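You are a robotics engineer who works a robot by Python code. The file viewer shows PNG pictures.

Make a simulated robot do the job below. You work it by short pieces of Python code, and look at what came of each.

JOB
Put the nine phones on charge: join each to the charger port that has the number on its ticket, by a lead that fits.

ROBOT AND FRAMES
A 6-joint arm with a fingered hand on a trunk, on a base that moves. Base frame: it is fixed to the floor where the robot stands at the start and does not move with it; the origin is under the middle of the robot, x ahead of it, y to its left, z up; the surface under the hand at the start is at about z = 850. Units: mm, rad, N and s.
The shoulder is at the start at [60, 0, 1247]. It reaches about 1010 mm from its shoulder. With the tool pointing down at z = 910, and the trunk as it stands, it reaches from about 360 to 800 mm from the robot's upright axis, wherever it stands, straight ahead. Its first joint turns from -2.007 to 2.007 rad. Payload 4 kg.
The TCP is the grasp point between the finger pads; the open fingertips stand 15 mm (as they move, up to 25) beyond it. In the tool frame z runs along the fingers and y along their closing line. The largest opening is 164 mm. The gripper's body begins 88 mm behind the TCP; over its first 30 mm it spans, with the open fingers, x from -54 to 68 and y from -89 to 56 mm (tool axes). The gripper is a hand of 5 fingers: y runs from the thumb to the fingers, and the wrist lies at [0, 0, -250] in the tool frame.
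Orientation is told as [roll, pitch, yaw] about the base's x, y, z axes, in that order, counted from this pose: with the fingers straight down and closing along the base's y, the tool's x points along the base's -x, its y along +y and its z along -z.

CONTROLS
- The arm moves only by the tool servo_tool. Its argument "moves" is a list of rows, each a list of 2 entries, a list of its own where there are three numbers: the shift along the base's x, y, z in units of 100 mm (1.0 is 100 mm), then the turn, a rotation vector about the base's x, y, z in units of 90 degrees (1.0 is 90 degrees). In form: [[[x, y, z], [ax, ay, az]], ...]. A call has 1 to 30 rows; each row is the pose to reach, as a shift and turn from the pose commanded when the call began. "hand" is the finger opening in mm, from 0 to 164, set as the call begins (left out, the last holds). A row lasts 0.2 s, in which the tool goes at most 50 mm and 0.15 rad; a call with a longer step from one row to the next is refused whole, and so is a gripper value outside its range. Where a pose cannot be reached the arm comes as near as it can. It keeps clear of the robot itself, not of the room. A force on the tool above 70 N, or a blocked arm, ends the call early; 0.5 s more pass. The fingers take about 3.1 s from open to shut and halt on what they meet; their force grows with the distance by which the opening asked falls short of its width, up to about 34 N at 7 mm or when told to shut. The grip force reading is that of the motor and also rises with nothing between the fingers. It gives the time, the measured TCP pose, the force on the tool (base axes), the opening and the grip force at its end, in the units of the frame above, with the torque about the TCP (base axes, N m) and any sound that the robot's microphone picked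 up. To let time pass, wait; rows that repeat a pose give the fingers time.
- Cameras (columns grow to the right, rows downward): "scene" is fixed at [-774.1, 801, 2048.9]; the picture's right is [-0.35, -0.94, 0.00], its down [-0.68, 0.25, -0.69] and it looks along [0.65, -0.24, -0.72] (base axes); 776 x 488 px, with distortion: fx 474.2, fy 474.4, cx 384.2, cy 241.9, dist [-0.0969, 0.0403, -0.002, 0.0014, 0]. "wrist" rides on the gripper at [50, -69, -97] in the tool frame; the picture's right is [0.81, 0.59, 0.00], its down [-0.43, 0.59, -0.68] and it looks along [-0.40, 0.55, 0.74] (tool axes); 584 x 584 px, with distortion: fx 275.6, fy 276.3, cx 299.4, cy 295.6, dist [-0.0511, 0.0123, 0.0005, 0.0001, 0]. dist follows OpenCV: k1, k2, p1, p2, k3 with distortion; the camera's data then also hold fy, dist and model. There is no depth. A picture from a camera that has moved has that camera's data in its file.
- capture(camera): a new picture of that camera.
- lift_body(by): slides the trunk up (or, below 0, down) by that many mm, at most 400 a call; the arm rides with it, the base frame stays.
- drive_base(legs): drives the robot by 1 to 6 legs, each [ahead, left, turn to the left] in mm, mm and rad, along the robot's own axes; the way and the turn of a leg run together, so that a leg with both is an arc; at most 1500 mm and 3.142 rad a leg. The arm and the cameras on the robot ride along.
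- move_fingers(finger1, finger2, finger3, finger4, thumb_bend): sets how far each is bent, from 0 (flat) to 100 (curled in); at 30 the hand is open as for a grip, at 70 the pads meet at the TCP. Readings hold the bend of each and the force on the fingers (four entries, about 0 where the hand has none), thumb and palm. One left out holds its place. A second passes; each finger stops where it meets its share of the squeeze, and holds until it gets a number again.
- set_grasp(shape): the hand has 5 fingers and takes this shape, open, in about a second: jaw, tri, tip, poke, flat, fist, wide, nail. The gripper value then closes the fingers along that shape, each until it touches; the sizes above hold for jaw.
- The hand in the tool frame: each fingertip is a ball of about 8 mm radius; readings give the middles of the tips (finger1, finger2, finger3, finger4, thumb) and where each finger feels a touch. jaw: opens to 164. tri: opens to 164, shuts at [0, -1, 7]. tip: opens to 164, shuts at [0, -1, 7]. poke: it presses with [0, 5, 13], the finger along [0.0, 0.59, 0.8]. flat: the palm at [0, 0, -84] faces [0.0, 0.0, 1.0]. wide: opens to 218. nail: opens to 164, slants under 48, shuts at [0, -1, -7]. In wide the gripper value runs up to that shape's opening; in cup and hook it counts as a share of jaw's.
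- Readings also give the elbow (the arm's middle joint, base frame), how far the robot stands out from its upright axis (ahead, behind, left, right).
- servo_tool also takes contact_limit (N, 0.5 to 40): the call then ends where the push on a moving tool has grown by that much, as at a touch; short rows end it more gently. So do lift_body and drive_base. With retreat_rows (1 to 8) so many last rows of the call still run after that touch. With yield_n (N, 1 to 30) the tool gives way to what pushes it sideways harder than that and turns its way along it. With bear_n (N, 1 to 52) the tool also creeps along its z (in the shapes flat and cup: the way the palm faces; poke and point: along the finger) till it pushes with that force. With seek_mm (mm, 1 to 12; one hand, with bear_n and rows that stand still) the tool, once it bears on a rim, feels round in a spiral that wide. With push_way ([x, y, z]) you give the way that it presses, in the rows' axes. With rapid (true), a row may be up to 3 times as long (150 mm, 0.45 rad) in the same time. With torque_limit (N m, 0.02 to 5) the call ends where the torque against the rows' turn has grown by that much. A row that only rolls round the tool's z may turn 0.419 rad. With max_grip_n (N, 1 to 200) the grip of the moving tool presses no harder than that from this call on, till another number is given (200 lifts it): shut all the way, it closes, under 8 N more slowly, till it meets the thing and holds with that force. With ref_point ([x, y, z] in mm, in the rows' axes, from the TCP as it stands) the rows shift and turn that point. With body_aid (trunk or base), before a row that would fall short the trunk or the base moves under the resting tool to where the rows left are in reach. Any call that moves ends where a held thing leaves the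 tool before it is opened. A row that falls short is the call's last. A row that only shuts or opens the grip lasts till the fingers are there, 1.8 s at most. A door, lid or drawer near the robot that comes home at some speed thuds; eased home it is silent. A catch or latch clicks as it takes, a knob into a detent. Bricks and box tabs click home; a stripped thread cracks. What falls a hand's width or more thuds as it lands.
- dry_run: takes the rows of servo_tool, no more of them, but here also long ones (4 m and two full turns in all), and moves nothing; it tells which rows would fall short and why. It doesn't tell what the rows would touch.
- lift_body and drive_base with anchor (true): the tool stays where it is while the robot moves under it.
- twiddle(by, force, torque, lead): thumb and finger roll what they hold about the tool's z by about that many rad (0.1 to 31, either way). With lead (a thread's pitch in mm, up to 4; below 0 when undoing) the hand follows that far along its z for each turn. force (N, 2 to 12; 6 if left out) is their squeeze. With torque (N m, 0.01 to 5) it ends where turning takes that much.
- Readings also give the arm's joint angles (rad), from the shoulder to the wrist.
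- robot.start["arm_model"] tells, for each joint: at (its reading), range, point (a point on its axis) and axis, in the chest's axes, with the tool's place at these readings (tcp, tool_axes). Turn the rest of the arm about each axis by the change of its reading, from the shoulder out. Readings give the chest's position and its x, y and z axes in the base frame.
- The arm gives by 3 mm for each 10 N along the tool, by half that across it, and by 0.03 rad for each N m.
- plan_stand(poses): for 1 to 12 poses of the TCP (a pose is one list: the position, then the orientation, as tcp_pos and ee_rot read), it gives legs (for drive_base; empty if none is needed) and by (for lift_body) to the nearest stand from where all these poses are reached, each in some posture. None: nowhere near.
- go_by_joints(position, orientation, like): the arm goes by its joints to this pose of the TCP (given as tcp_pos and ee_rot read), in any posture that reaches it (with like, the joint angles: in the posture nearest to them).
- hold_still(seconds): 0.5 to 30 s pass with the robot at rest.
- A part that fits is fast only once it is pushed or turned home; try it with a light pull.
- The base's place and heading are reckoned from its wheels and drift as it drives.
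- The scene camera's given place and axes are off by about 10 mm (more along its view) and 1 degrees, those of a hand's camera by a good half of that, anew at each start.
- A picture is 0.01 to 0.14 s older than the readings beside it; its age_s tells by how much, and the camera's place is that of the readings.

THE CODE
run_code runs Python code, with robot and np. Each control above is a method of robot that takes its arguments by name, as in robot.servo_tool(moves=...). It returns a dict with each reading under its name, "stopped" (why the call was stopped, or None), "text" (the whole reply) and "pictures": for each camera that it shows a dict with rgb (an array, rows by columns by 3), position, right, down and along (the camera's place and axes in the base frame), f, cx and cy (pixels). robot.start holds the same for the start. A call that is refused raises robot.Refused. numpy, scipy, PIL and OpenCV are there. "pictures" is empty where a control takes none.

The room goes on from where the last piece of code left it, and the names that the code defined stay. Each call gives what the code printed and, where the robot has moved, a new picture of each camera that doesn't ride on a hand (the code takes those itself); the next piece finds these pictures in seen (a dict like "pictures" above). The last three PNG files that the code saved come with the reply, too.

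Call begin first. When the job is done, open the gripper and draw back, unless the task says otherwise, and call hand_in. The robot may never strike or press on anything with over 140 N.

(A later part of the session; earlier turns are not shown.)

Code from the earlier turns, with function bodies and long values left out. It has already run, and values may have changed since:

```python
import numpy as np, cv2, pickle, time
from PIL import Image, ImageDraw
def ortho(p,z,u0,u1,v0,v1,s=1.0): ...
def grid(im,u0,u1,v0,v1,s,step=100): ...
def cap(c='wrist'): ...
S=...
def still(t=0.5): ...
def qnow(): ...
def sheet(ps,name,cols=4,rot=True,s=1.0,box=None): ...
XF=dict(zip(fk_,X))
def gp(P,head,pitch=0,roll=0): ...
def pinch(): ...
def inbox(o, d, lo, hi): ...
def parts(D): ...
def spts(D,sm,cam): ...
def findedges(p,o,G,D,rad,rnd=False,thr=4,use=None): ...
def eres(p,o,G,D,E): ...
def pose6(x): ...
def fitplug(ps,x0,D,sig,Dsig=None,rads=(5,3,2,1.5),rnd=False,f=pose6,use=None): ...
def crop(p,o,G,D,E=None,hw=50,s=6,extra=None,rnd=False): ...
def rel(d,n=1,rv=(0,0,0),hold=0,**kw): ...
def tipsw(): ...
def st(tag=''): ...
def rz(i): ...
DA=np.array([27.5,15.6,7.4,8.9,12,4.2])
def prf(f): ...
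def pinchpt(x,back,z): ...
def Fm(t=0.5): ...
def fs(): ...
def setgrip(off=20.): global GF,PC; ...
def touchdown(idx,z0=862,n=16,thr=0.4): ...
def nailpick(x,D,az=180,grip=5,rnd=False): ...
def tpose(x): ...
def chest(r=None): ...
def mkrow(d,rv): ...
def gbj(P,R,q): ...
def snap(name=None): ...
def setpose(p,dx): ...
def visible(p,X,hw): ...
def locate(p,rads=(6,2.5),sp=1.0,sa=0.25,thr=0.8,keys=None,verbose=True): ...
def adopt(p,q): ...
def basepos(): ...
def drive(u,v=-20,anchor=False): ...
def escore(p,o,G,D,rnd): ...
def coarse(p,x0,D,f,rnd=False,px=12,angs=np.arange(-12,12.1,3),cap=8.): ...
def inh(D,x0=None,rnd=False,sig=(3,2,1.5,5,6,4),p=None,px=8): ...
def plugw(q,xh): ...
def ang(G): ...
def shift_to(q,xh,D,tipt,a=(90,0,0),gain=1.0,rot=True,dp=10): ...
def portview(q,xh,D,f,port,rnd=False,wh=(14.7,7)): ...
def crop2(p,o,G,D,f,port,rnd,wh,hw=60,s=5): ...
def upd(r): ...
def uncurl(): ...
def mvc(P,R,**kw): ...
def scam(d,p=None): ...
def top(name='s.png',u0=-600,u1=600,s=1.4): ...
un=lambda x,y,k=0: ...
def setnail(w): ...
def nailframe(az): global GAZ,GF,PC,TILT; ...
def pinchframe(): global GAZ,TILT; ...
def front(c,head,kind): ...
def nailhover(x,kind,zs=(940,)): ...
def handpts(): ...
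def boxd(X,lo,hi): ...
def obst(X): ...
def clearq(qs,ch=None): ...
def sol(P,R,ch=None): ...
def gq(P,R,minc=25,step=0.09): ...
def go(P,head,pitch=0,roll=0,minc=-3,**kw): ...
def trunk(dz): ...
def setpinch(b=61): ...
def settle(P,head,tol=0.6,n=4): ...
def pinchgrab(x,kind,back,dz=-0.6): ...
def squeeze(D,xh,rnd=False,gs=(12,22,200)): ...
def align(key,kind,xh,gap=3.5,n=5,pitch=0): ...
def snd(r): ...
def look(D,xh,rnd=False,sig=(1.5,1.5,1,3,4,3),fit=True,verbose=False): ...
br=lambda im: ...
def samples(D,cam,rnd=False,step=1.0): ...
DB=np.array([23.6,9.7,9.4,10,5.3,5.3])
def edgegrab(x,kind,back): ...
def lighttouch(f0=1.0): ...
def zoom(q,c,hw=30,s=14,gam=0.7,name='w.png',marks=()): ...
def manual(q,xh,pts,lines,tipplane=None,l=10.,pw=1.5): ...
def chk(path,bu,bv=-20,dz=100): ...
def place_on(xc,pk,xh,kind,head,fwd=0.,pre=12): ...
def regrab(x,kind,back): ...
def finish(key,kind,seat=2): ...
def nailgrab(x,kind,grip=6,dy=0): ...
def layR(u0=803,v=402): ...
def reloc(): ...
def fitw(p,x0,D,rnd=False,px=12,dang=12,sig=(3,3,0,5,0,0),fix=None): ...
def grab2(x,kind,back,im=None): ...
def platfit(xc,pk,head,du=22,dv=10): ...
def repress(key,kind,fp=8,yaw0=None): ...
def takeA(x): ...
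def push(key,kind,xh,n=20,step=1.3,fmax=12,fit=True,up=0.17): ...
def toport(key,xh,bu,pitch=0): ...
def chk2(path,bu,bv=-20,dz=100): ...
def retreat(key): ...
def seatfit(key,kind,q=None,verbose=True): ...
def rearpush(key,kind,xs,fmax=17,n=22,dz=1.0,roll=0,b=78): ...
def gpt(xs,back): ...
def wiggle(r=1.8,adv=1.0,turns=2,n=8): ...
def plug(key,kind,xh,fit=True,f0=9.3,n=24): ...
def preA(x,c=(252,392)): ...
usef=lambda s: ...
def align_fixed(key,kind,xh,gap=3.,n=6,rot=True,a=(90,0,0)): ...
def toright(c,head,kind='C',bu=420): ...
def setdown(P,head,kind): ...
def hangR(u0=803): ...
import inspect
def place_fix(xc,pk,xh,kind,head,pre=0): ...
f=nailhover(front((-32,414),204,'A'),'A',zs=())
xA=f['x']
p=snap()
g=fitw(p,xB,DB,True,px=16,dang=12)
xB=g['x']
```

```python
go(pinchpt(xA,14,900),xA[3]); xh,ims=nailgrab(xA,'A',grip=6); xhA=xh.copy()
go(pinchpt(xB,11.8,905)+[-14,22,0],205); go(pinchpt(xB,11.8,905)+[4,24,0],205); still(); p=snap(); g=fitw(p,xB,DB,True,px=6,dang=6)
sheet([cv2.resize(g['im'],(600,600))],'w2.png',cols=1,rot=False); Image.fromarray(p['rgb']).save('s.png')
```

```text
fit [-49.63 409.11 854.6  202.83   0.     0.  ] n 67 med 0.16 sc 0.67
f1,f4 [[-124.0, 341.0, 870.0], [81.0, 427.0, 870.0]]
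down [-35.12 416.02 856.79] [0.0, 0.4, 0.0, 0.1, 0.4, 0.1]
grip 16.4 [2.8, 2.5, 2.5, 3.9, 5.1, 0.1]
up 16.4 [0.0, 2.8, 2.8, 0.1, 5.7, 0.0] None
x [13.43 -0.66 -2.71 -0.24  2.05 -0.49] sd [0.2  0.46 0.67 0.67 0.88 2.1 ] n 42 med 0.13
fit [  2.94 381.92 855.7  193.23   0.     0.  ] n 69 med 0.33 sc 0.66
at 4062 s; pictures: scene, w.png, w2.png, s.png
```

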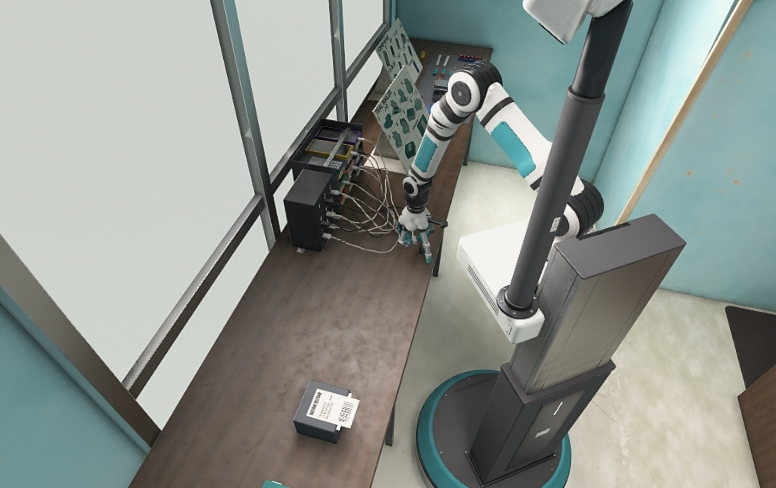

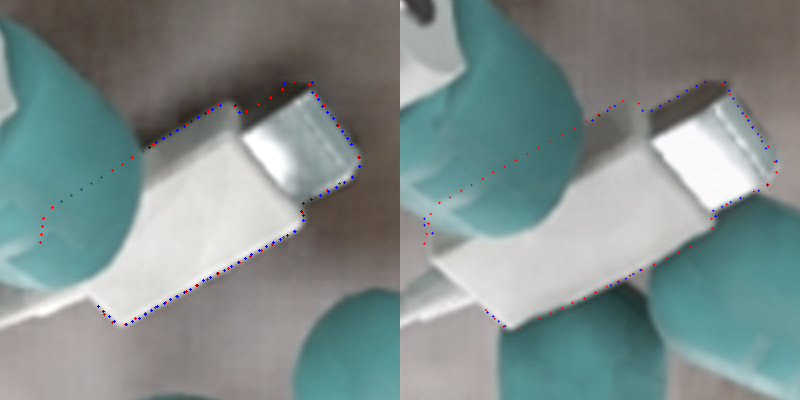

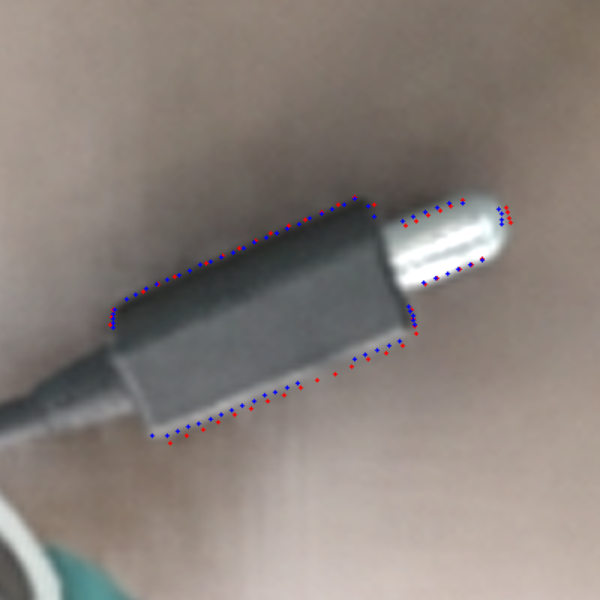

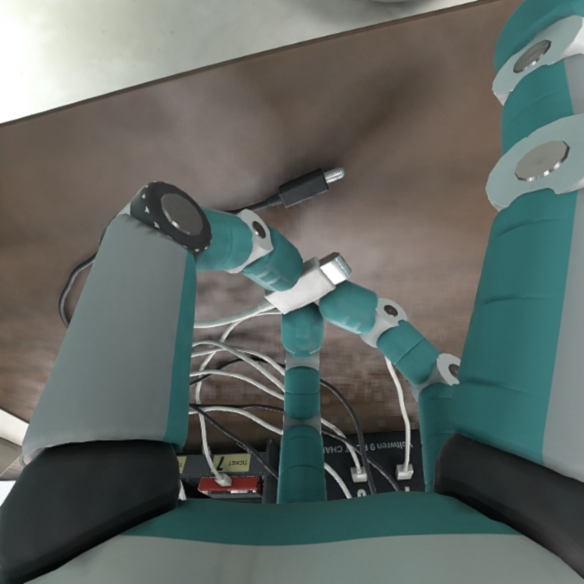

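```python
xB=g['x'].copy(); xB[1]-=0.3
f=place_fix(xB,'B',[13.4,-0.6,-2.7],'A',211,pre=10); xP=f['x']
sheet([cv2.resize(f['im'],(600,600))],'w.png',cols=1,rot=False)
```

```text
err [-0.1   1.25  0.  ]
err [ 0.98 -0.29]
placed at [ 14.65 384.43 868.6 ] want z 867.2 True
again [ 14.43 384.78 868.6 ]
fit [  1.03 377.37 865.32 207.88  -1.11  -1.63] n 68 med 0.07 sc 0.63
at 4074 s; pictures: scene, w.png
```

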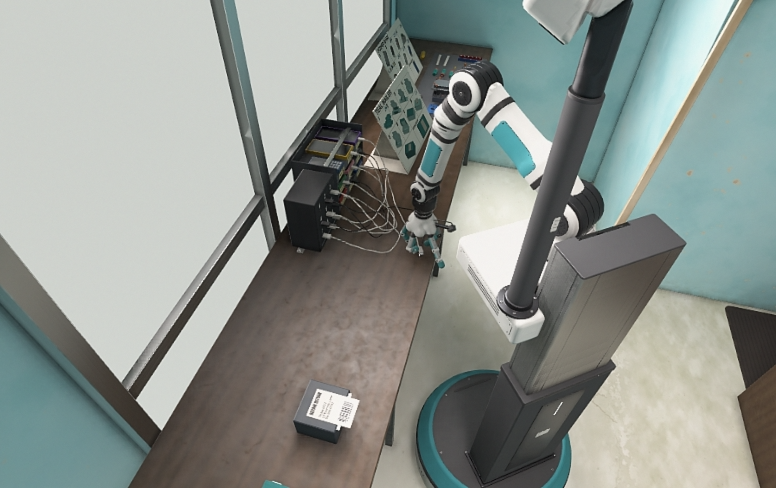

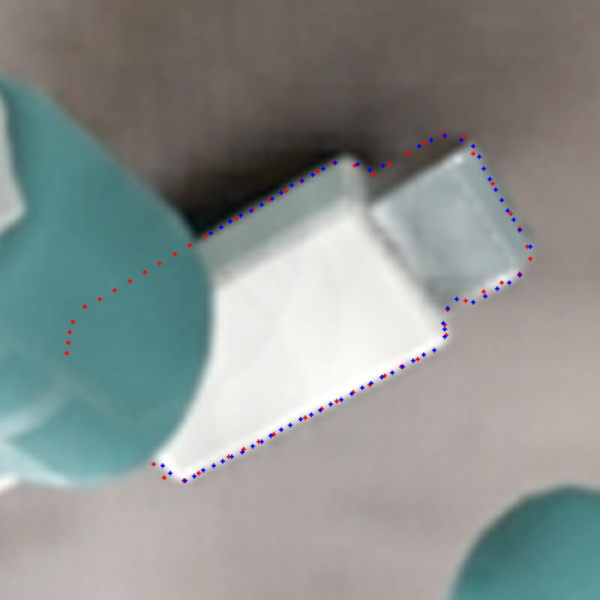

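```python
x=xP.copy(); x[2]=865.1; x[4:]=0
rel((0,0,110),3); setpinch(); b=basepos()[0]; print(XF['P1'])
for bu in (b[0],-200,-120):
    print(bu,chk([(pinchpt(x,19,970),208),(pinchpt(x,19,864),208),(pinchpt(x,19,1000),208),((0,450,1080),160)],bu,bv=b[1]))
for bu in (b[0],-330,-380):
    print(bu,chk([((0,450,1080),160),((-35,540,1100),110),((-42.5,620,1050),90),((-42.5,694,1015),90,-3)],bu,bv=b[1]))
```

```text
[61.0, 80.0, 90.0, 61.0, 100.0]
[ -42.52  713.71 1015.2 ]
-269.2282117643788 ({'margin': 0.1, 'step': 0.06, 'end': array([-0.15,  0.75,  1.77,  0.72,  1.09,  0.64])}, 193.0, array([-0.23,  1.1 ,  1.43,  0.25,  1.28,  0.22]), array([-0.15,  0.75,  1.77,  0.72,  1.09,  0.64]))
-200 ({'margin': 0.21, 'step': 0.06, 'end': array([-0.25,  0.66,  1.93,  0.81,  0.99,  0.62])}, 193.0, array([-0.33,  1.02,  1.61,  0.32,  1.17,  0.24]), array([-0.25,  0.66,  1.93,  0.81,  0.99,  0.62]))
-120 ({'margin': 0.31, 'step': 0.06, 'end': array([-0.39,  0.59,  2.09,  0.94,  0.89,  0.6 ])}, 193.0, array([-0.45,  0.96,  1.76,  0.42,  1.07,  0.26]), array([-0.39,  0.59,  2.09,  0.94,  0.89,  0.6 ]))
-269.2282117643788 ({'margin': 0.32, 'step': 0.18, 'end': array([-0.61,  0.9 ,  1.67,  1.8 ,  0.2 ,  1.07])}, 26.0, array([-0.15,  0.75,  1.77,  0.72,  1.09,  0.64]), array([-0.61,  0.9 ,  1.67,  1.8 ,  0.2 ,  1.07]))
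-330 ({'margin': 0.23, 'step': 0.17, 'end': array([-0.51,  0.94,  1.58,  1.49,  0.25,  1.3 ])}, 26.0, array([-0.08,  0.83,  1.59,  0.65,  1.19,  0.66]), array([-0.51,  0.94,  1.58,  1.49,  0.25,  1.3 ]))
-380 ({'margin': 0.14, 'step': 0.15, 'end': array([-0.43,  0.98,  1.49,  1.29,  0.31,  1.45])}, 26.0, array([-0.03,  0.92,  1.43,  0.6 ,  1.28,  0.68]), array([-0.43,  0.98,  1.49,  1.29,  0.31,  1.45]))
at 4087 s; pictures: scene
```

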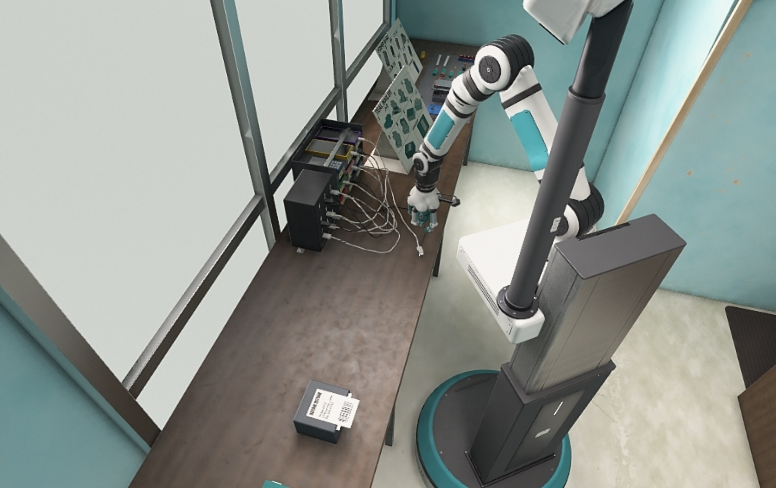

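```python
gq(*gp(pinchpt(x,19,985),x[3])); print(qnow())
go(pinchpt(x,19,898),x[3]); still(); f=fitw(snap(),x,DA,px=8,dang=6)
if f['n']>40 and f['med']<0.2: xh=grab2(f['x'],'A',19,f['im'])
else: sheet([cv2.resize(f['im'],(600,600))],'w.png',cols=1,rot=False)
```

```text
[-0.23  1.05  1.47  0.25  1.29  0.22]
fit [  2.06 377.98 865.1  209.03   0.     0.  ] n 71 med 0.13 sc 0.76
fit [  1.38 378.48 865.1  208.75   0.     0.  ] n 82 med 0.13 sc 0.73
err [-0.14  0.6   0.1 ] [0.0, 0.0, 0.1, 0.1, 0.0, 0.0]
closed pinch [ 18.08 386.85 864.08] F [ 0.02 -0.12  0.99] ff [1.6, 0.1, 0.1, 1.7, 0.0, 0.1] bend [66.0, 79.0, 89.0, 66.0, 100.0] stop None 
lift pinch [ 18.03 389.4  872.78] F [-0.19  0.01  0.01] ff [1.4, 0.0, 0.0, 1.4, 0.0, 0.1] bend [66.0, 79.0, 89.0, 66.0, 100.0] stop None 
x [18.03 -0.58 -0.22 -0.2  -0.27  1.84] sd [0.25 0.27 0.63 0.56 1.26 2.33] n 66 med 0.11
[9.4, 0.0, 0.0, 9.4, 0.0, 0.1] [11.98  2.94  6.9 ] [14.38 -2.67  6.4 ] [[7.6, -0.8, 7.0], None, None, [-8.9, -2.5, 7.5], None]
x [15.51 -1.22 -1.84 -0.7  -6.39  1.42] sd [0.27 0.32 0.76 0.81 1.37 2.45] n 56 med 0.16
at 4113 s; pictures: scene, w.png
```

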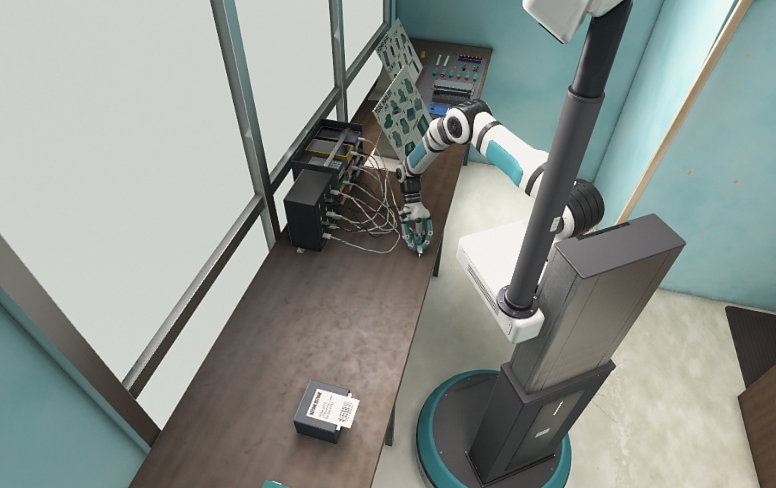

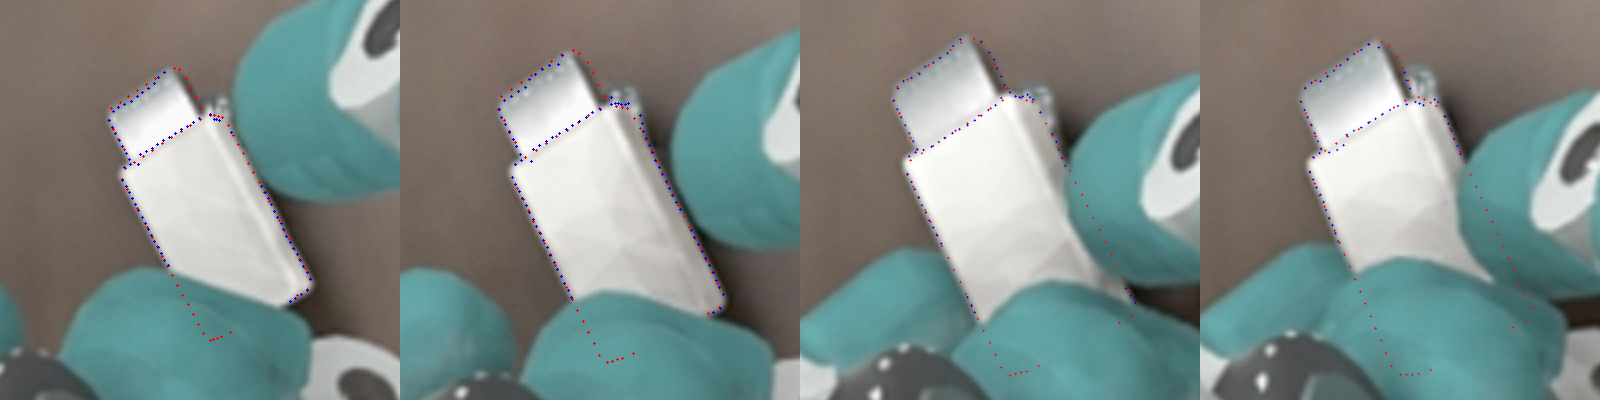

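```python
go((18,395,1000),208,dp=14); go((10,450,1080),160,dp=14); go((-20,540,1100),112,dp=14); drive(-345,anchor=True)
go((-42.5,620,1050),90,dp=14); reloc(); print(Fm())
go((-42.5,660,1019),90); reloc(); f=inh(DA,xh); xh=f['x']
q,xh,im=align('P1','A',xh,pitch=-3); print(qnow())
sheet([im],'w.png',cols=1,rot=False); top('s.png',-300,600,1.6)
```

```text
base (array([-348.22,  -20.89,    0.  ]), np.float64(-0.00287761903356476)) None
loc ['P1', 'D1', 'D2', 'D4'] d [0.87 0.78 0.81] [-0.19 -0.15  0.09] res 0.7
frame corr [14.47 -4.88  0.  ] 10.18
[-0.16 -0.08 -0.19]
loc ['P1', 'D1', 'D2', 'D4'] d [-0.09 -0.12 -0.3 ] [-0.18 -0.16  0.05] res 0.8
frame corr [14.93 -4.96  0.  ] 10.23
x [16.01 -0.94 -1.16 -1.54 -2.8   1.1 ] sd [0.26 0.28 0.68 0.72 1.29 2.19] n 56 med 0.11
loc ['P1', 'D1', 'D2', 'D4'] d [ 0.03 -0.1  -0.35] [-0.08 -0.09  0.03] res 0.9
tip [ -41.09  685.22 1018.61] ang [88. -3.  1.] xh [16.  -1.  -1.  -1.9 -2.5  1. ] nf 4 n 56 F [-0.5  0.3 -0.1] ff 9.3 9.2 0.1
tip [ -43.48  701.3  1014.82] ang [90. -3. -0.] xh [16.  -1.  -1.  -1.8 -2.4  0.9] nf 4 n 51 F [ 0.2  0.  -0.5] ff 9.2 9.2 0.0
tip [ -42.36  710.83 1015.53] ang [90. -3.  1.] xh [15.9 -1.1 -0.8 -1.6 -2.7  2.5] nf 2 n 59 F [-0.1 -0.2 -0.2] ff 9.3 9.3 0.1
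[-0.47  0.91  1.64  1.74  0.3   0.98]
at 4130 s; pictures: scene, w.png, s.png
```

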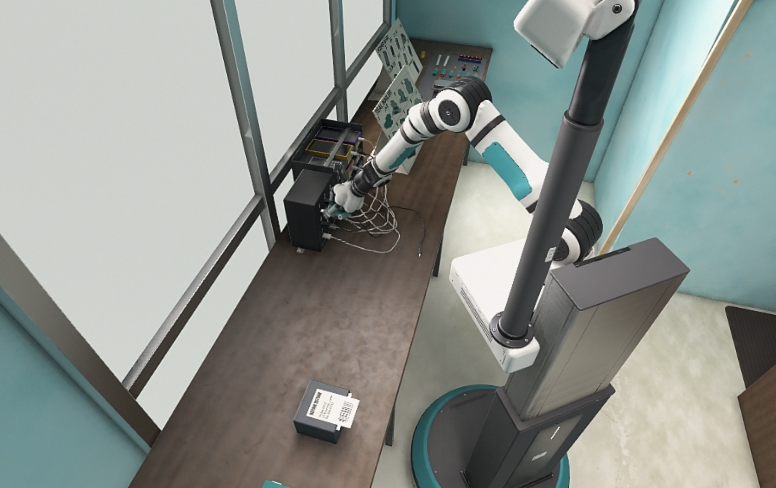

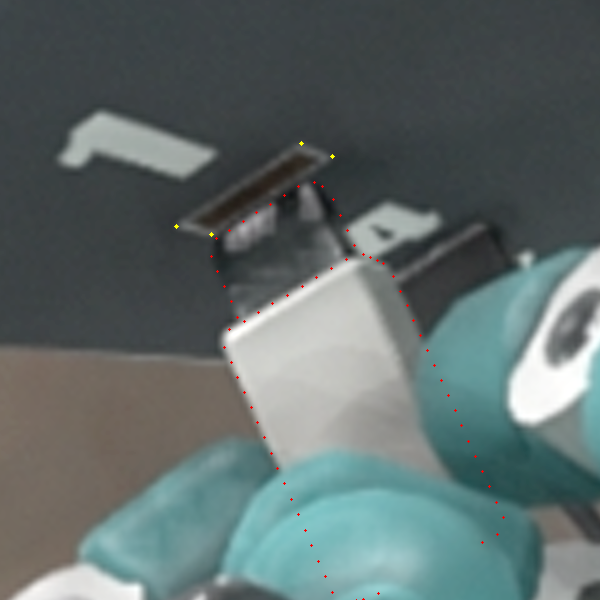

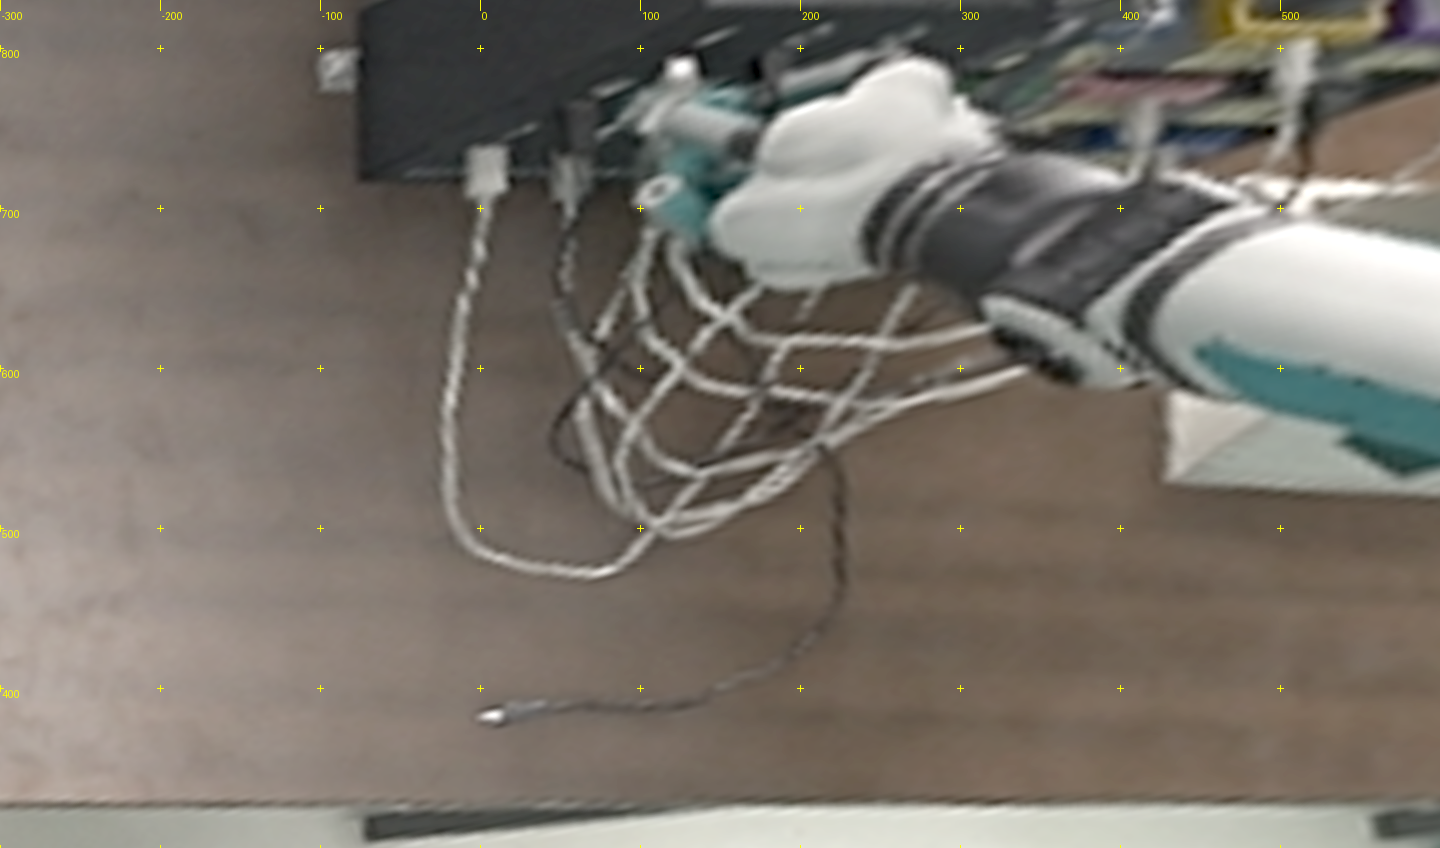

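```python
xh=plug('P1','A',xh)
```

```text
tip [ -41.67  711.56 1015.17] ang [90. -3.  2.] xh [15.9 -1.2 -0.8 -1.8 -2.4  2.9] nf 2 n 57 F [ 0.4 -0.5 -0. ] ff 9.3 9.2 0.1
tip [ -42.55  713.27 1015.29] ang [90. -4.  2.] xh [15.8 -1.2 -1.  -1.9 -3.3  2.8] nf 2 n 47 F [ 0.2 -0.1 -0.1] ff 9.4 9.3 0.1
tip [ -42.55  713.58 1015.05] ang [91. -4.  1.] xh [15.6 -0.8 -0.9 -0.7 -3.4  2.5] nf 2 n 42 F [-0.4 -0.5 -0.2] ff 9.4 9.5 0.0
tip [ -42.59  714.57 1015.15] ang [90. -4.  1.] xh [14.9 -1.2 -1.2 -1.7 -3.9  2.4] nf 2 n 42 F [ 0.1 -1.2 -0.1] ff 9.8 9.4 0.1
tip [ -42.66  715.02 1014.96] ang [90. -3.  2.] xh [14.6 -0.9 -1.2 -1.4 -2.7  2.8] nf 2 n 40 F [-0.4 -2.9 -0.3] ff 9.8 9.7 0.1
tip [ -42.7   715.38 1014.88] ang [90. -2.  2.] xh [14.2 -0.9 -1.1 -1.4 -2.   2.9] nf 2 n 42 F [-0.3 -3.2 -0.3] ff 9.8 9.8 0.0
tip [ -42.74  715.83 1014.79] ang [89. -2.  2.] xh [13.6 -1.3 -1.2 -2.9 -1.5  3.5] nf 2 n 41 F [-0.7 -4.7 -0. ] ff 10.0 9.7 0.1
tip [ -42.66  716.16 1014.95] ang [90. -1.  2.] xh [12.7 -0.9 -1.1 -1.7 -0.3  3.3] nf 2 n 39 F [-1.1 -5.3 -0.2] ff 10.0 10.0 0.1
tip [ -42.59  716.79 1014.86] ang [90. -1.  1.] xh [12.4 -0.7 -1.2 -1.4 -0.1  1.8] nf 2 n 39 F [-1.1 -6.1 -0.1] ff 10.2 10.2 0.1
tip [ -42.77  717.2  1015.18] ang [91.  2. -0.] xh [11.8 -0.6 -1.3 -1.3  2.8  1.1] nf 2 n 38 F [-0.8 -7.4 -0.3] ff 10.4 10.4 0.1
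tip [ -42.53  717.35 1015.62] ang [90.  4. -0.] xh [11.4 -0.8 -1.3 -2.3  4.8  0.8] nf 2 n 37 F [-1.1 -8.  -0.4] ff 10.4 10.3 0.1
tip [ -42.65  717.79 1015.51] ang [90.  4. -1.] xh [11.  -0.6 -1.7 -1.9  4.2  0. ] nf 2 n 33 F [-1.6 -8.5 -0.2] ff 10.7 10.5 0.1
tip [ -42.85  717.96 1014.89] ang [90.  3. -2.] xh [10.4 -0.6 -2.  -2.1  4.2 -0.4] nf 2 n 34 F [-1.4 -9.3 -0.1] ff 10.9 10.7 0.1
wiggle [-1.62 -8.45 -0.21] [11.2, 0.0, 0.0, 11.4, 0.1, 0.1] False
wiggle [-1.5  -8.38 -0.46] [11.2, 0.0, 0.0, 11.5, 0.0, 0.1] False
   SOUND ['heard: snap']
wiggle [-1.65 -8.64 -0.14] [11.2, 0.0, 0.0, 11.5, 0.0, 0.0] True
SNAP True
seat [ -2.35 -10.27  -0.38] [11.3, 0.0, 0.0, 11.4, 0.0, 0.0]
pull [ 0.61  1.74 -0.9 ] [10.2, 0.0, 0.1, 10.0, 0.0, 0.1]
before release [ 0.49 -1.77 -1.72]
P1 seated [ -42.71  713.93 1015.3    90.22   -2.23   -1.  ] n 64 med 0.07 | all [(np.float64(713.9), 64, 0.07), (np.float64(713.9), 63, 0.09), (np.float64(710.8), 42, 0.09), (np.float64(710.6), 42, 0.08)]
at 4179 s; pictures: scene, w2.png, s.png
```

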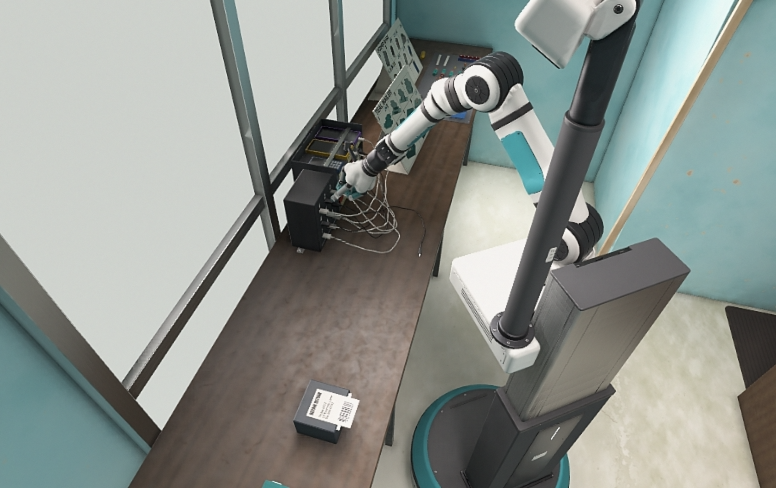

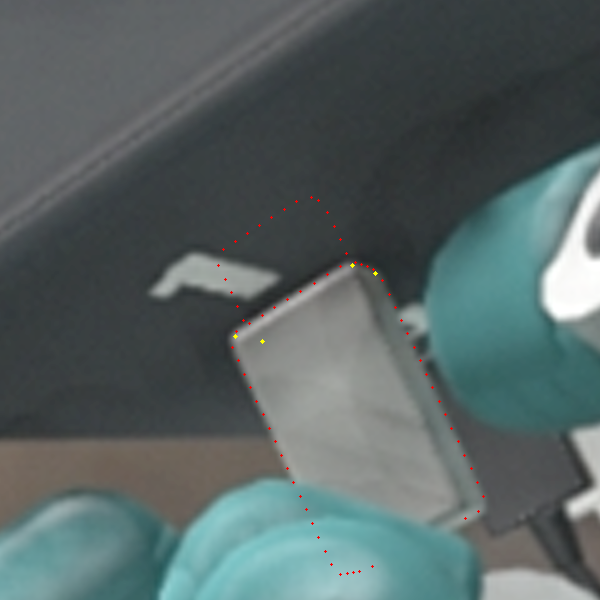

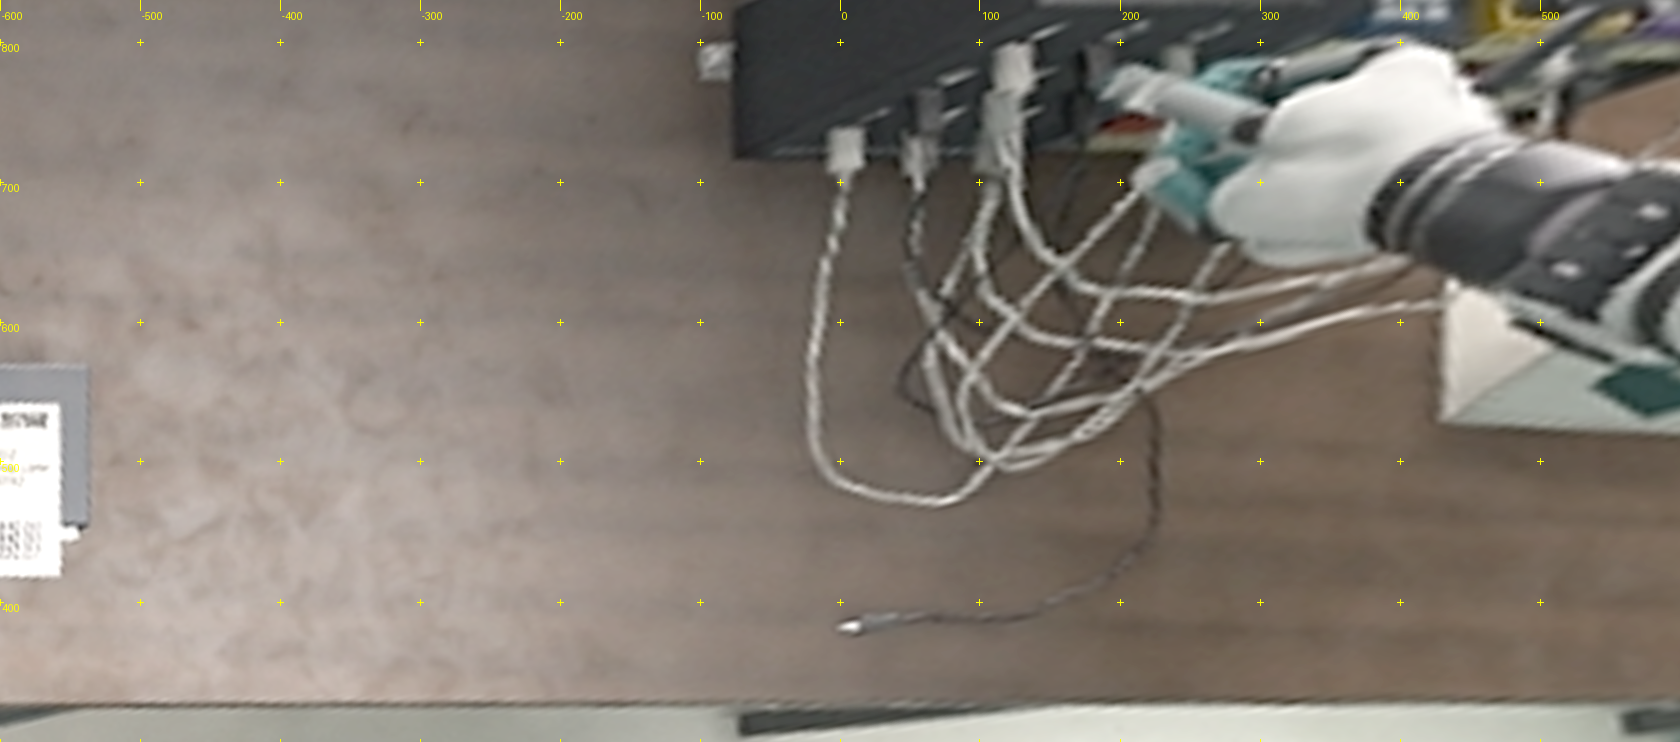

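```python
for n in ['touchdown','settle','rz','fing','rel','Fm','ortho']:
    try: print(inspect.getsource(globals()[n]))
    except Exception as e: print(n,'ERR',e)
go((-30,560,1110),95); go((-20,520,1130),105); drive(-135)
go((150,590,1120),90); reloc(); go((150,620,1110),90); reloc(); print(basepos()[0],qnow())
go((120,520,1110),120); go((60,460,1030),165); go((50,462,930),172); still(); pK=snap()
im=ortho(pK,852.5,-60,160,360,560,5); grid(im,-60,160,360,560,5).save('s.png'); print(qnow())
```

```text
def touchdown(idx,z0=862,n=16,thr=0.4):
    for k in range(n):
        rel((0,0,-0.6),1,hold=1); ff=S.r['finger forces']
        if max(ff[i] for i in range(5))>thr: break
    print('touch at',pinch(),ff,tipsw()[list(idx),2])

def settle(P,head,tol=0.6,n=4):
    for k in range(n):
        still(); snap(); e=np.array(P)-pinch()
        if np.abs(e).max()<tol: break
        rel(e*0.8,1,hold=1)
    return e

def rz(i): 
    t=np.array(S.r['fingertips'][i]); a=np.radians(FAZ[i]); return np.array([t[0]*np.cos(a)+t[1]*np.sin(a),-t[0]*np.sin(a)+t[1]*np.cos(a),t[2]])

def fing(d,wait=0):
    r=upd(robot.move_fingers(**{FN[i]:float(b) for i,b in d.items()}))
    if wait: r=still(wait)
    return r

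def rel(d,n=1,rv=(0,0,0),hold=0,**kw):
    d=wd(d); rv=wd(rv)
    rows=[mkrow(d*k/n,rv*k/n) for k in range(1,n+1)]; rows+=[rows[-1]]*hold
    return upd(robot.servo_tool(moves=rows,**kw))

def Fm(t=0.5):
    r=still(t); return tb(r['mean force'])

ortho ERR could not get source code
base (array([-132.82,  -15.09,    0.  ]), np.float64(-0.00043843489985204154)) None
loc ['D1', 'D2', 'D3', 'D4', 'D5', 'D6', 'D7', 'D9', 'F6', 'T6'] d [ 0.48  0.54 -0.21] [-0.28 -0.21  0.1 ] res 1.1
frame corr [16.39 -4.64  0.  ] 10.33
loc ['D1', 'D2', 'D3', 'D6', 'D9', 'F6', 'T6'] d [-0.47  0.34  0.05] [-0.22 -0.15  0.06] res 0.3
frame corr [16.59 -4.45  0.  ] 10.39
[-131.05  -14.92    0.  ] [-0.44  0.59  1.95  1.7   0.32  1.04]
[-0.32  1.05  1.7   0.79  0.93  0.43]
at 4192 s; pictures: scene, s.png
```

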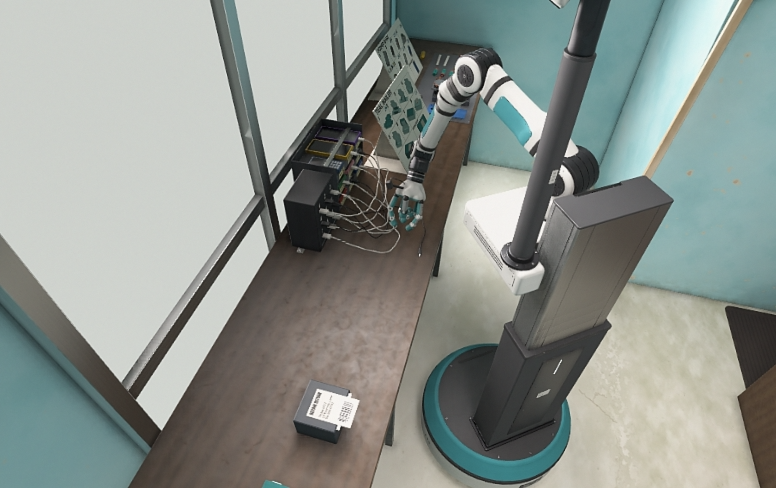

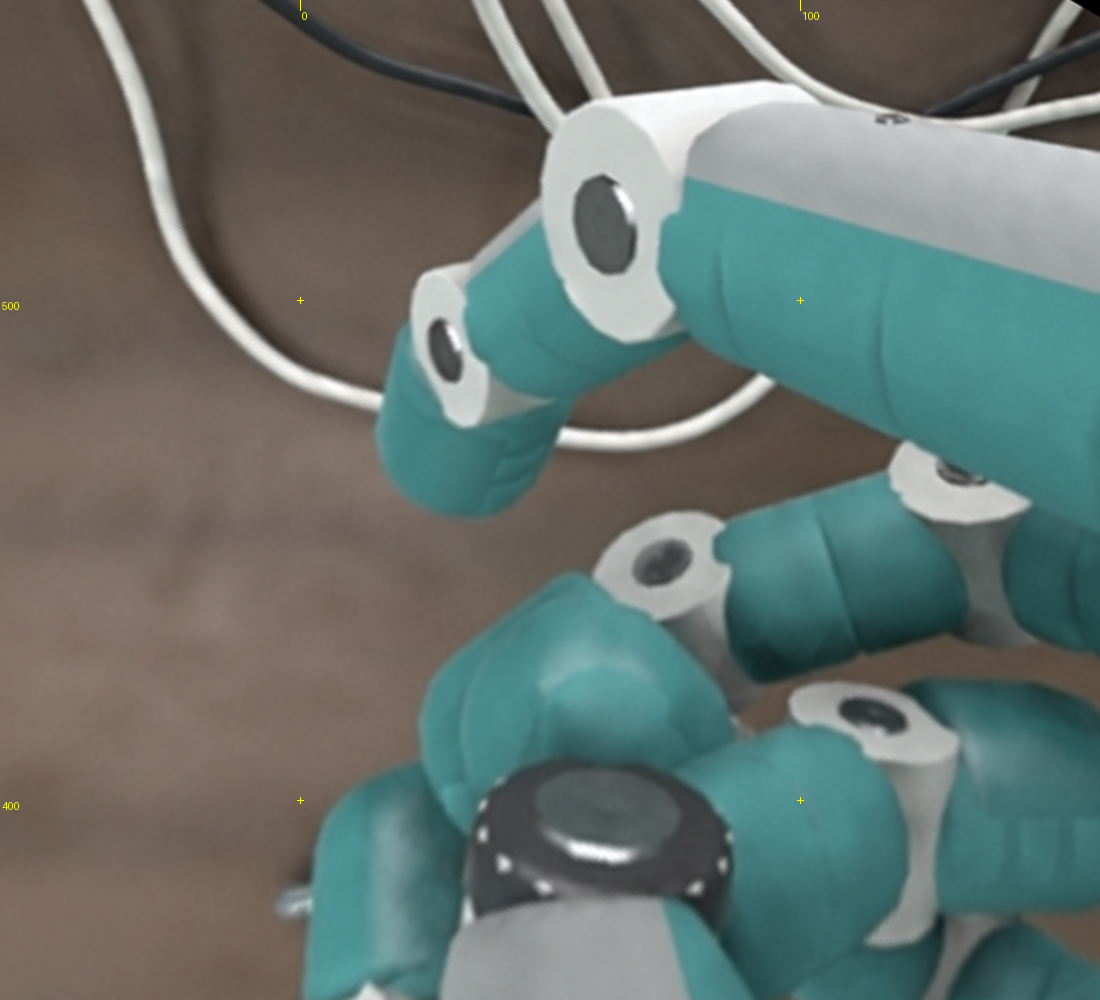

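```python
print(S.r['bend'])
x=np.array([3,381.7,855.7,193,0,0]); go(pinchpt(x,18,930),193); go(pinchpt(x,18,885),193); still(); f=fitw(snap(),x,DB,True,px=14,dang=9); x=f['x']
go(pinchpt(x,18,872),x[3]); still(); g=fitw(snap(),x,DB,True,px=4,dang=3)
sheet([cv2.resize(i,(600,600)) for i in (f['im'],g['im'])],'w.png',cols=2,rot=False)
```

```text
[62.0, 83.0, 92.0, 62.0, 100.0]
fit [  5.05 385.32 855.7  190.64   0.     0.  ] n 40 med 0.11 sc 0.47
fit [  5.17 384.59 855.7  191.25   0.     0.  ] n 56 med 0.25 sc 0.52
at 4195 s; pictures: scene, w.png
```

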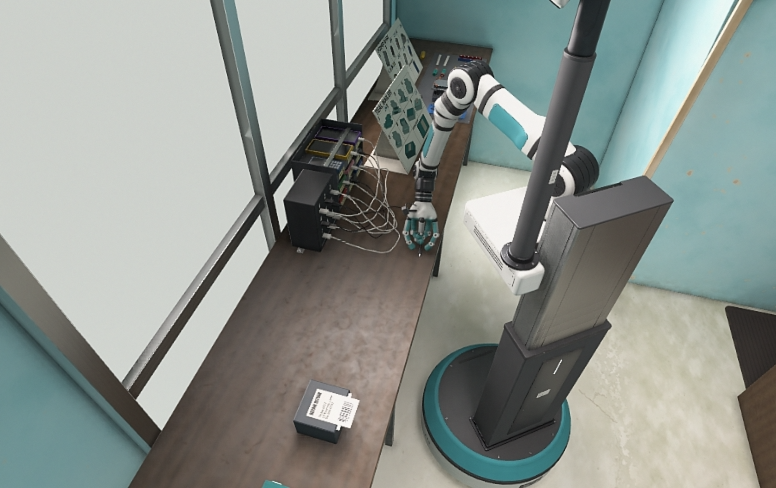

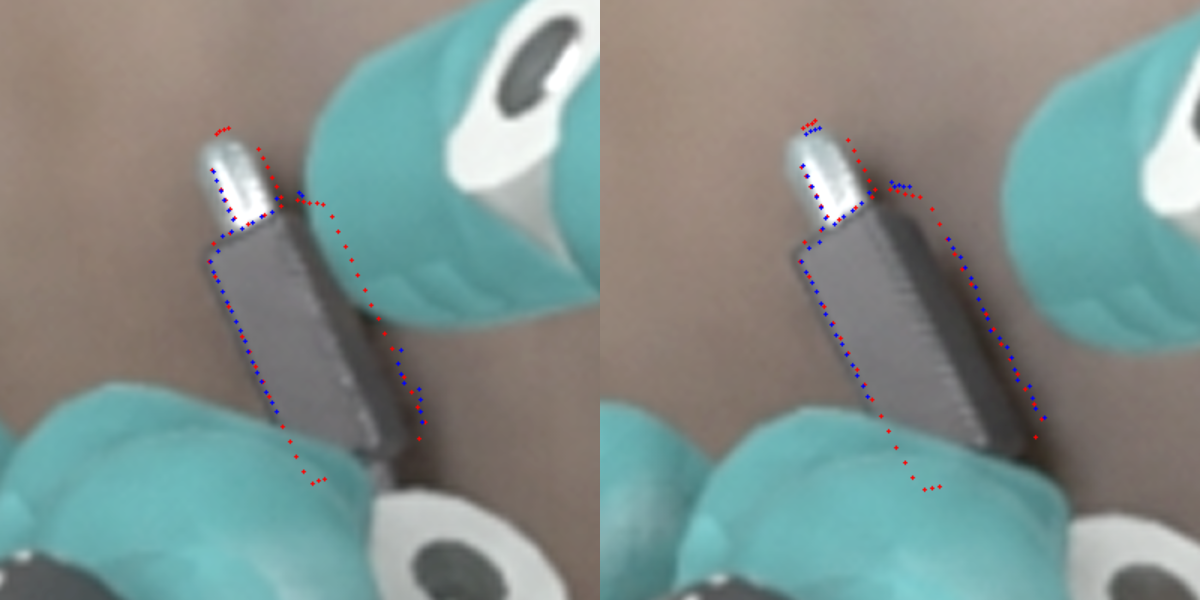

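```python
x=np.array([5.7,383.5,855.7,192,0,0])
f=edgegrab(x,'B',18); sheet([cv2.resize(f['im'],(700,700))],'w.png',cols=1,rot=False)
```

```text
touch at [ 23.22 388.   859.42] [0.8, 0.0, 0.0, 0.1, 0.1, 0.1] [858.56 859.69]
closed pinch [ 22.78 385.79 859.72] F [-0.17  0.07  0.42] ff [1.2, 0.0, 0.1, 1.6, 0.0, 0.0] bend [69.0, 81.0, 91.0, 69.0, 100.0] stop None 
[[4.2, -2.8, 5.3], None, None, [-7.0, -1.9, 8.4], None] [11.29  0.52  4.9 ] [12.6  -1.36  4.2 ]
lift pinch [ 23.45 387.08 869.02] F [-0.01  0.22  0.1 ] ff [1.0, 0.0, 0.1, 1.0, 0.1, 0.0] bend [69.0, 81.0, 90.0, 69.0, 100.0] stop None 
[[3.8, -2.1, 5.3], None, None, [-4.9, -2.9, 4.9], None] [11.29  0.52  4.9 ] [12.6  -1.36  4.2 ]
x [16.68 -2.37 -4.73 -1.19 -5.58  1.04] sd [0.49 0.56 1.39 0.95 1.3  3.  ] n 33 med 0.09
at 4211 s; pictures: scene, w.png
```

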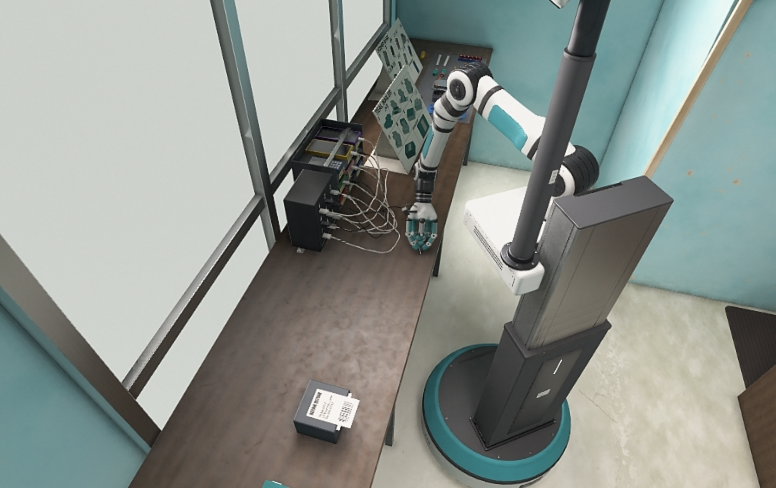

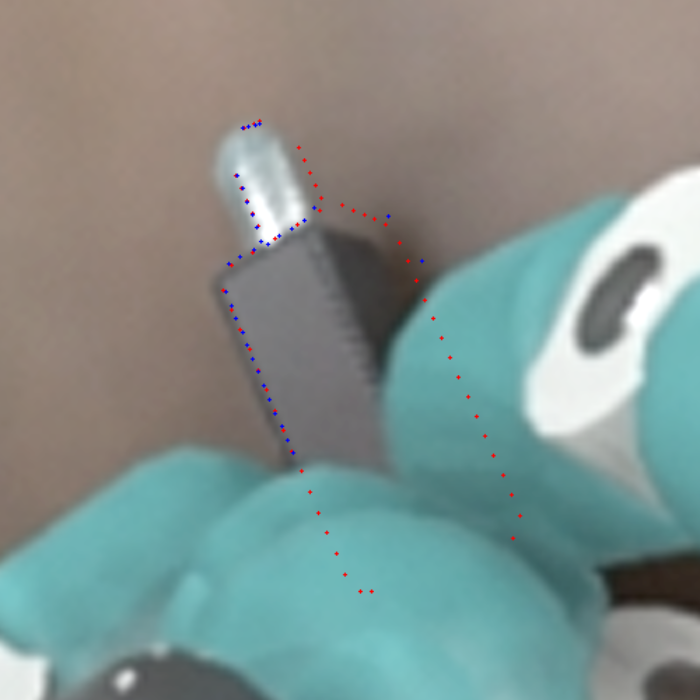

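```python
go((25,400,880),190,dp=6); go((37,460,882),172,dp=6,da=0.04); go((37,474.2,870),169,dp=4); e=settle((37,474.2,870),169,0.6,3); still(); p=snap(); print(e,S.r['finger forces'],Fm())
f=inh(DB,[16.7,-1.4,-4.7,-1,-5,0],True,px=3,p=p)
im=ortho(p,852.5,-30,90,430,530,8); grid(im,-30,90,430,530,8).save('s.png')
sheet([cv2.resize(f['im'],(700,700))],'w.png',cols=1,rot=False)
```

```text
[ 0.83  0.35 -0.69] [1.1, 0.0, 0.0, 1.1, 0.0, 0.0] [ 0.29 -0.22  0.32]
x [17.05 -0.89 -5.66 -0.71 -4.77  4.92] sd [0.47 0.52 1.33 0.9  1.17 2.  ] n 49 med 0.20
at 4220 s; pictures: scene, s.png, w.png
```

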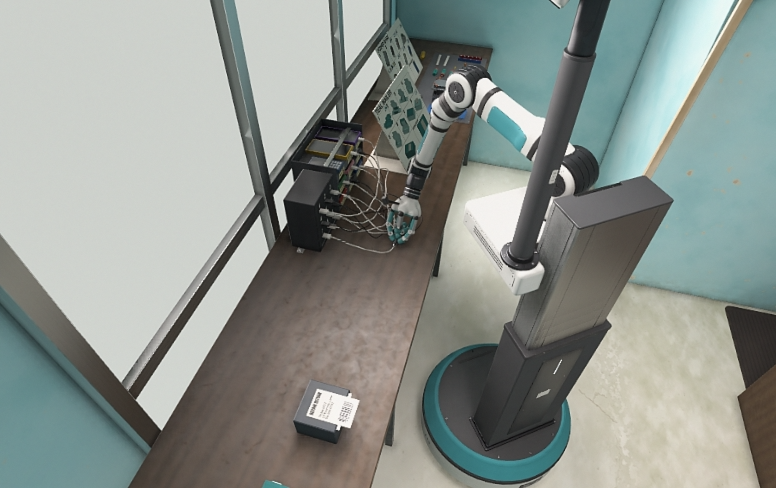

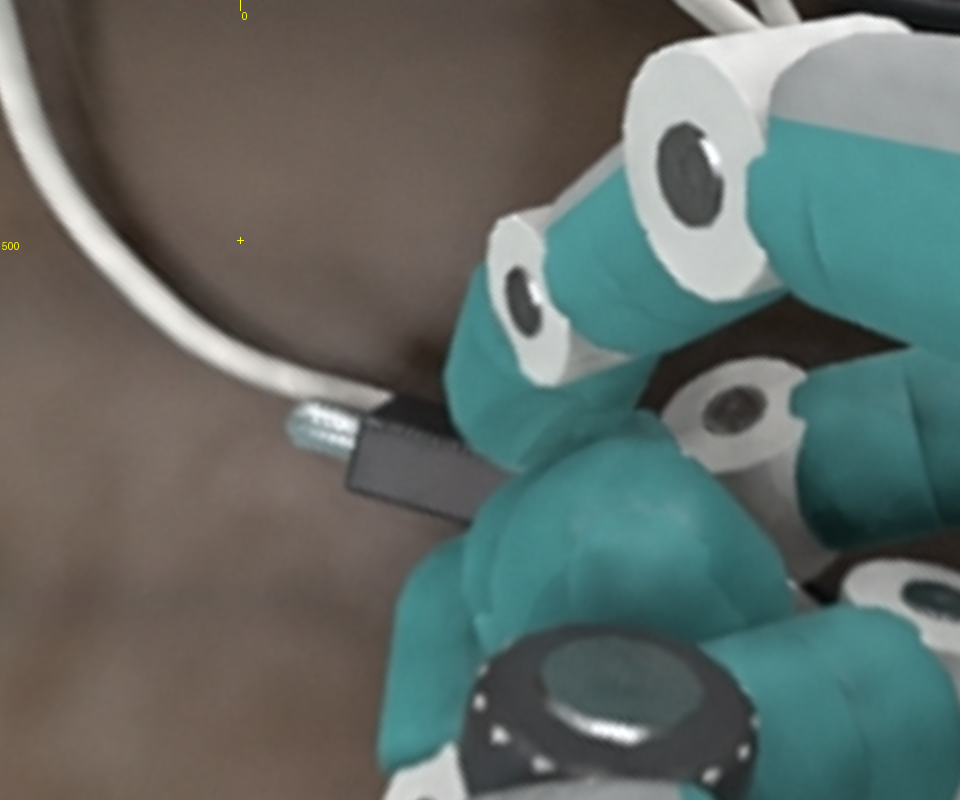

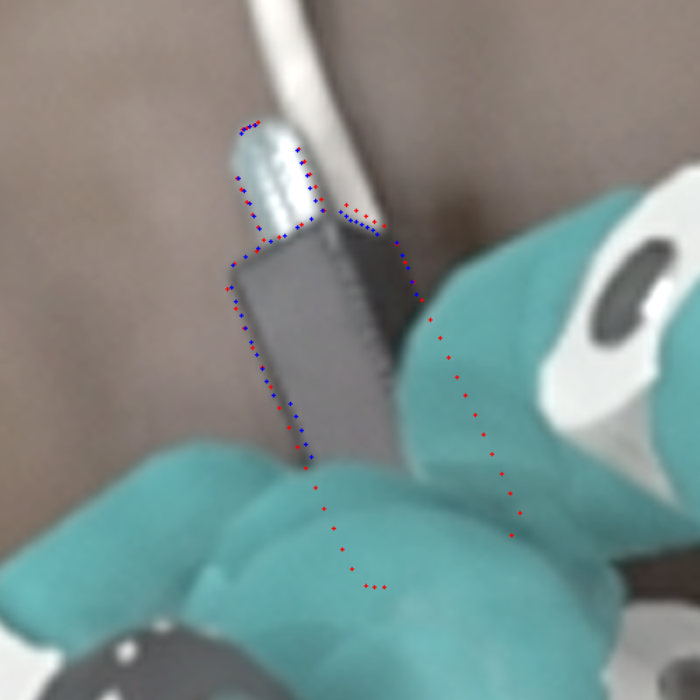

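```python
rel((0.2,1.2,0),1,hold=1); ims=[]
for k in range(16):
    rel((0,0,-0.8),1,hold=1); F=Fm(); ff=S.r['finger forces']; print(pinch(),F,ff)
    if k%3==2: ims.append(crop(snap(),*tpose([17,-1,-4,-1,-3,0]),DB,None,hw=50,s=4,rnd=True))
    if pinch()[2]<860.1 or F[2]>7 or min(ff[0],ff[3])<0.3: break
f=inh(DB,[17,-1,-1,-1,0,0],True,px=6); ims.append(cv2.resize(f['im'],(400,400)))
sheet(ims,'w.png',cols=3,rot=False)
```

```text
[ 38.02 476.25 868.31] [ 0.02 -0.12 -0.05] [1.0, 0.1, 0.1, 1.0, 0.0, 0.0]
[ 37.43 477.23 867.51] [-0.24 -0.05 -0.05] [1.1, 0.0, 0.0, 1.1, 0.1, 0.0]
[ 37.31 476.38 866.11] [ 0.21 -0.09 -0.25] [1.2, 0.0, 0.0, 1.1, 0.1, 0.1]
[ 37.39 476.31 866.11] [ 0.11 -0.08 -0.1 ] [1.0, 0.0, 0.0, 1.1, 0.0, 0.0]
[ 36.98 475.59 865.71] [ 0.05  0.07 -0.53] [1.2, 0.1, 0.0, 1.1, 0.0, 0.0]
[ 37.61 475.82 863.41] [ 0.12  0.37 -0.26] [1.2, 0.0, 0.0, 1.3, 0.0, 0.0]
[ 37.61 475.82 863.51] [-0.21 -0.18 -0.25] [1.2, 0.0, 0.0, 1.2, 0.1, 0.0]
[ 37.89 475.97 862.71] [-0.27 -0.02  0.26] [1.1, 0.0, 0.0, 1.2, 0.1, 0.0]
[ 36.47 476.08 862.81] [0.24 0.4  0.17] [1.3, 0.1, 0.0, 1.2, 0.1, 0.1]
[ 36.47 476.08 862.81] [-0.23  0.13  0.26] [1.3, 0.1, 0.0, 1.1, 0.1, 0.0]
[ 37.66 476.6  861.71] [0.05 0.48 1.04] [1.3, 0.1, 0.1, 1.1, 0.0, 0.0]
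[ 37.05 475.81 860.51] [-0.07 -0.02  0.02] [0.9, 0.0, 0.0, 1.3, 0.0, 0.1]
x [17.1  -1.35 -0.81  5.8   2.27 -0.71] sd [0.51 0.55 1.33 1.25 1.4  3.28] n 35 med 0.37
at 4233 s; pictures: scene, w.png
```

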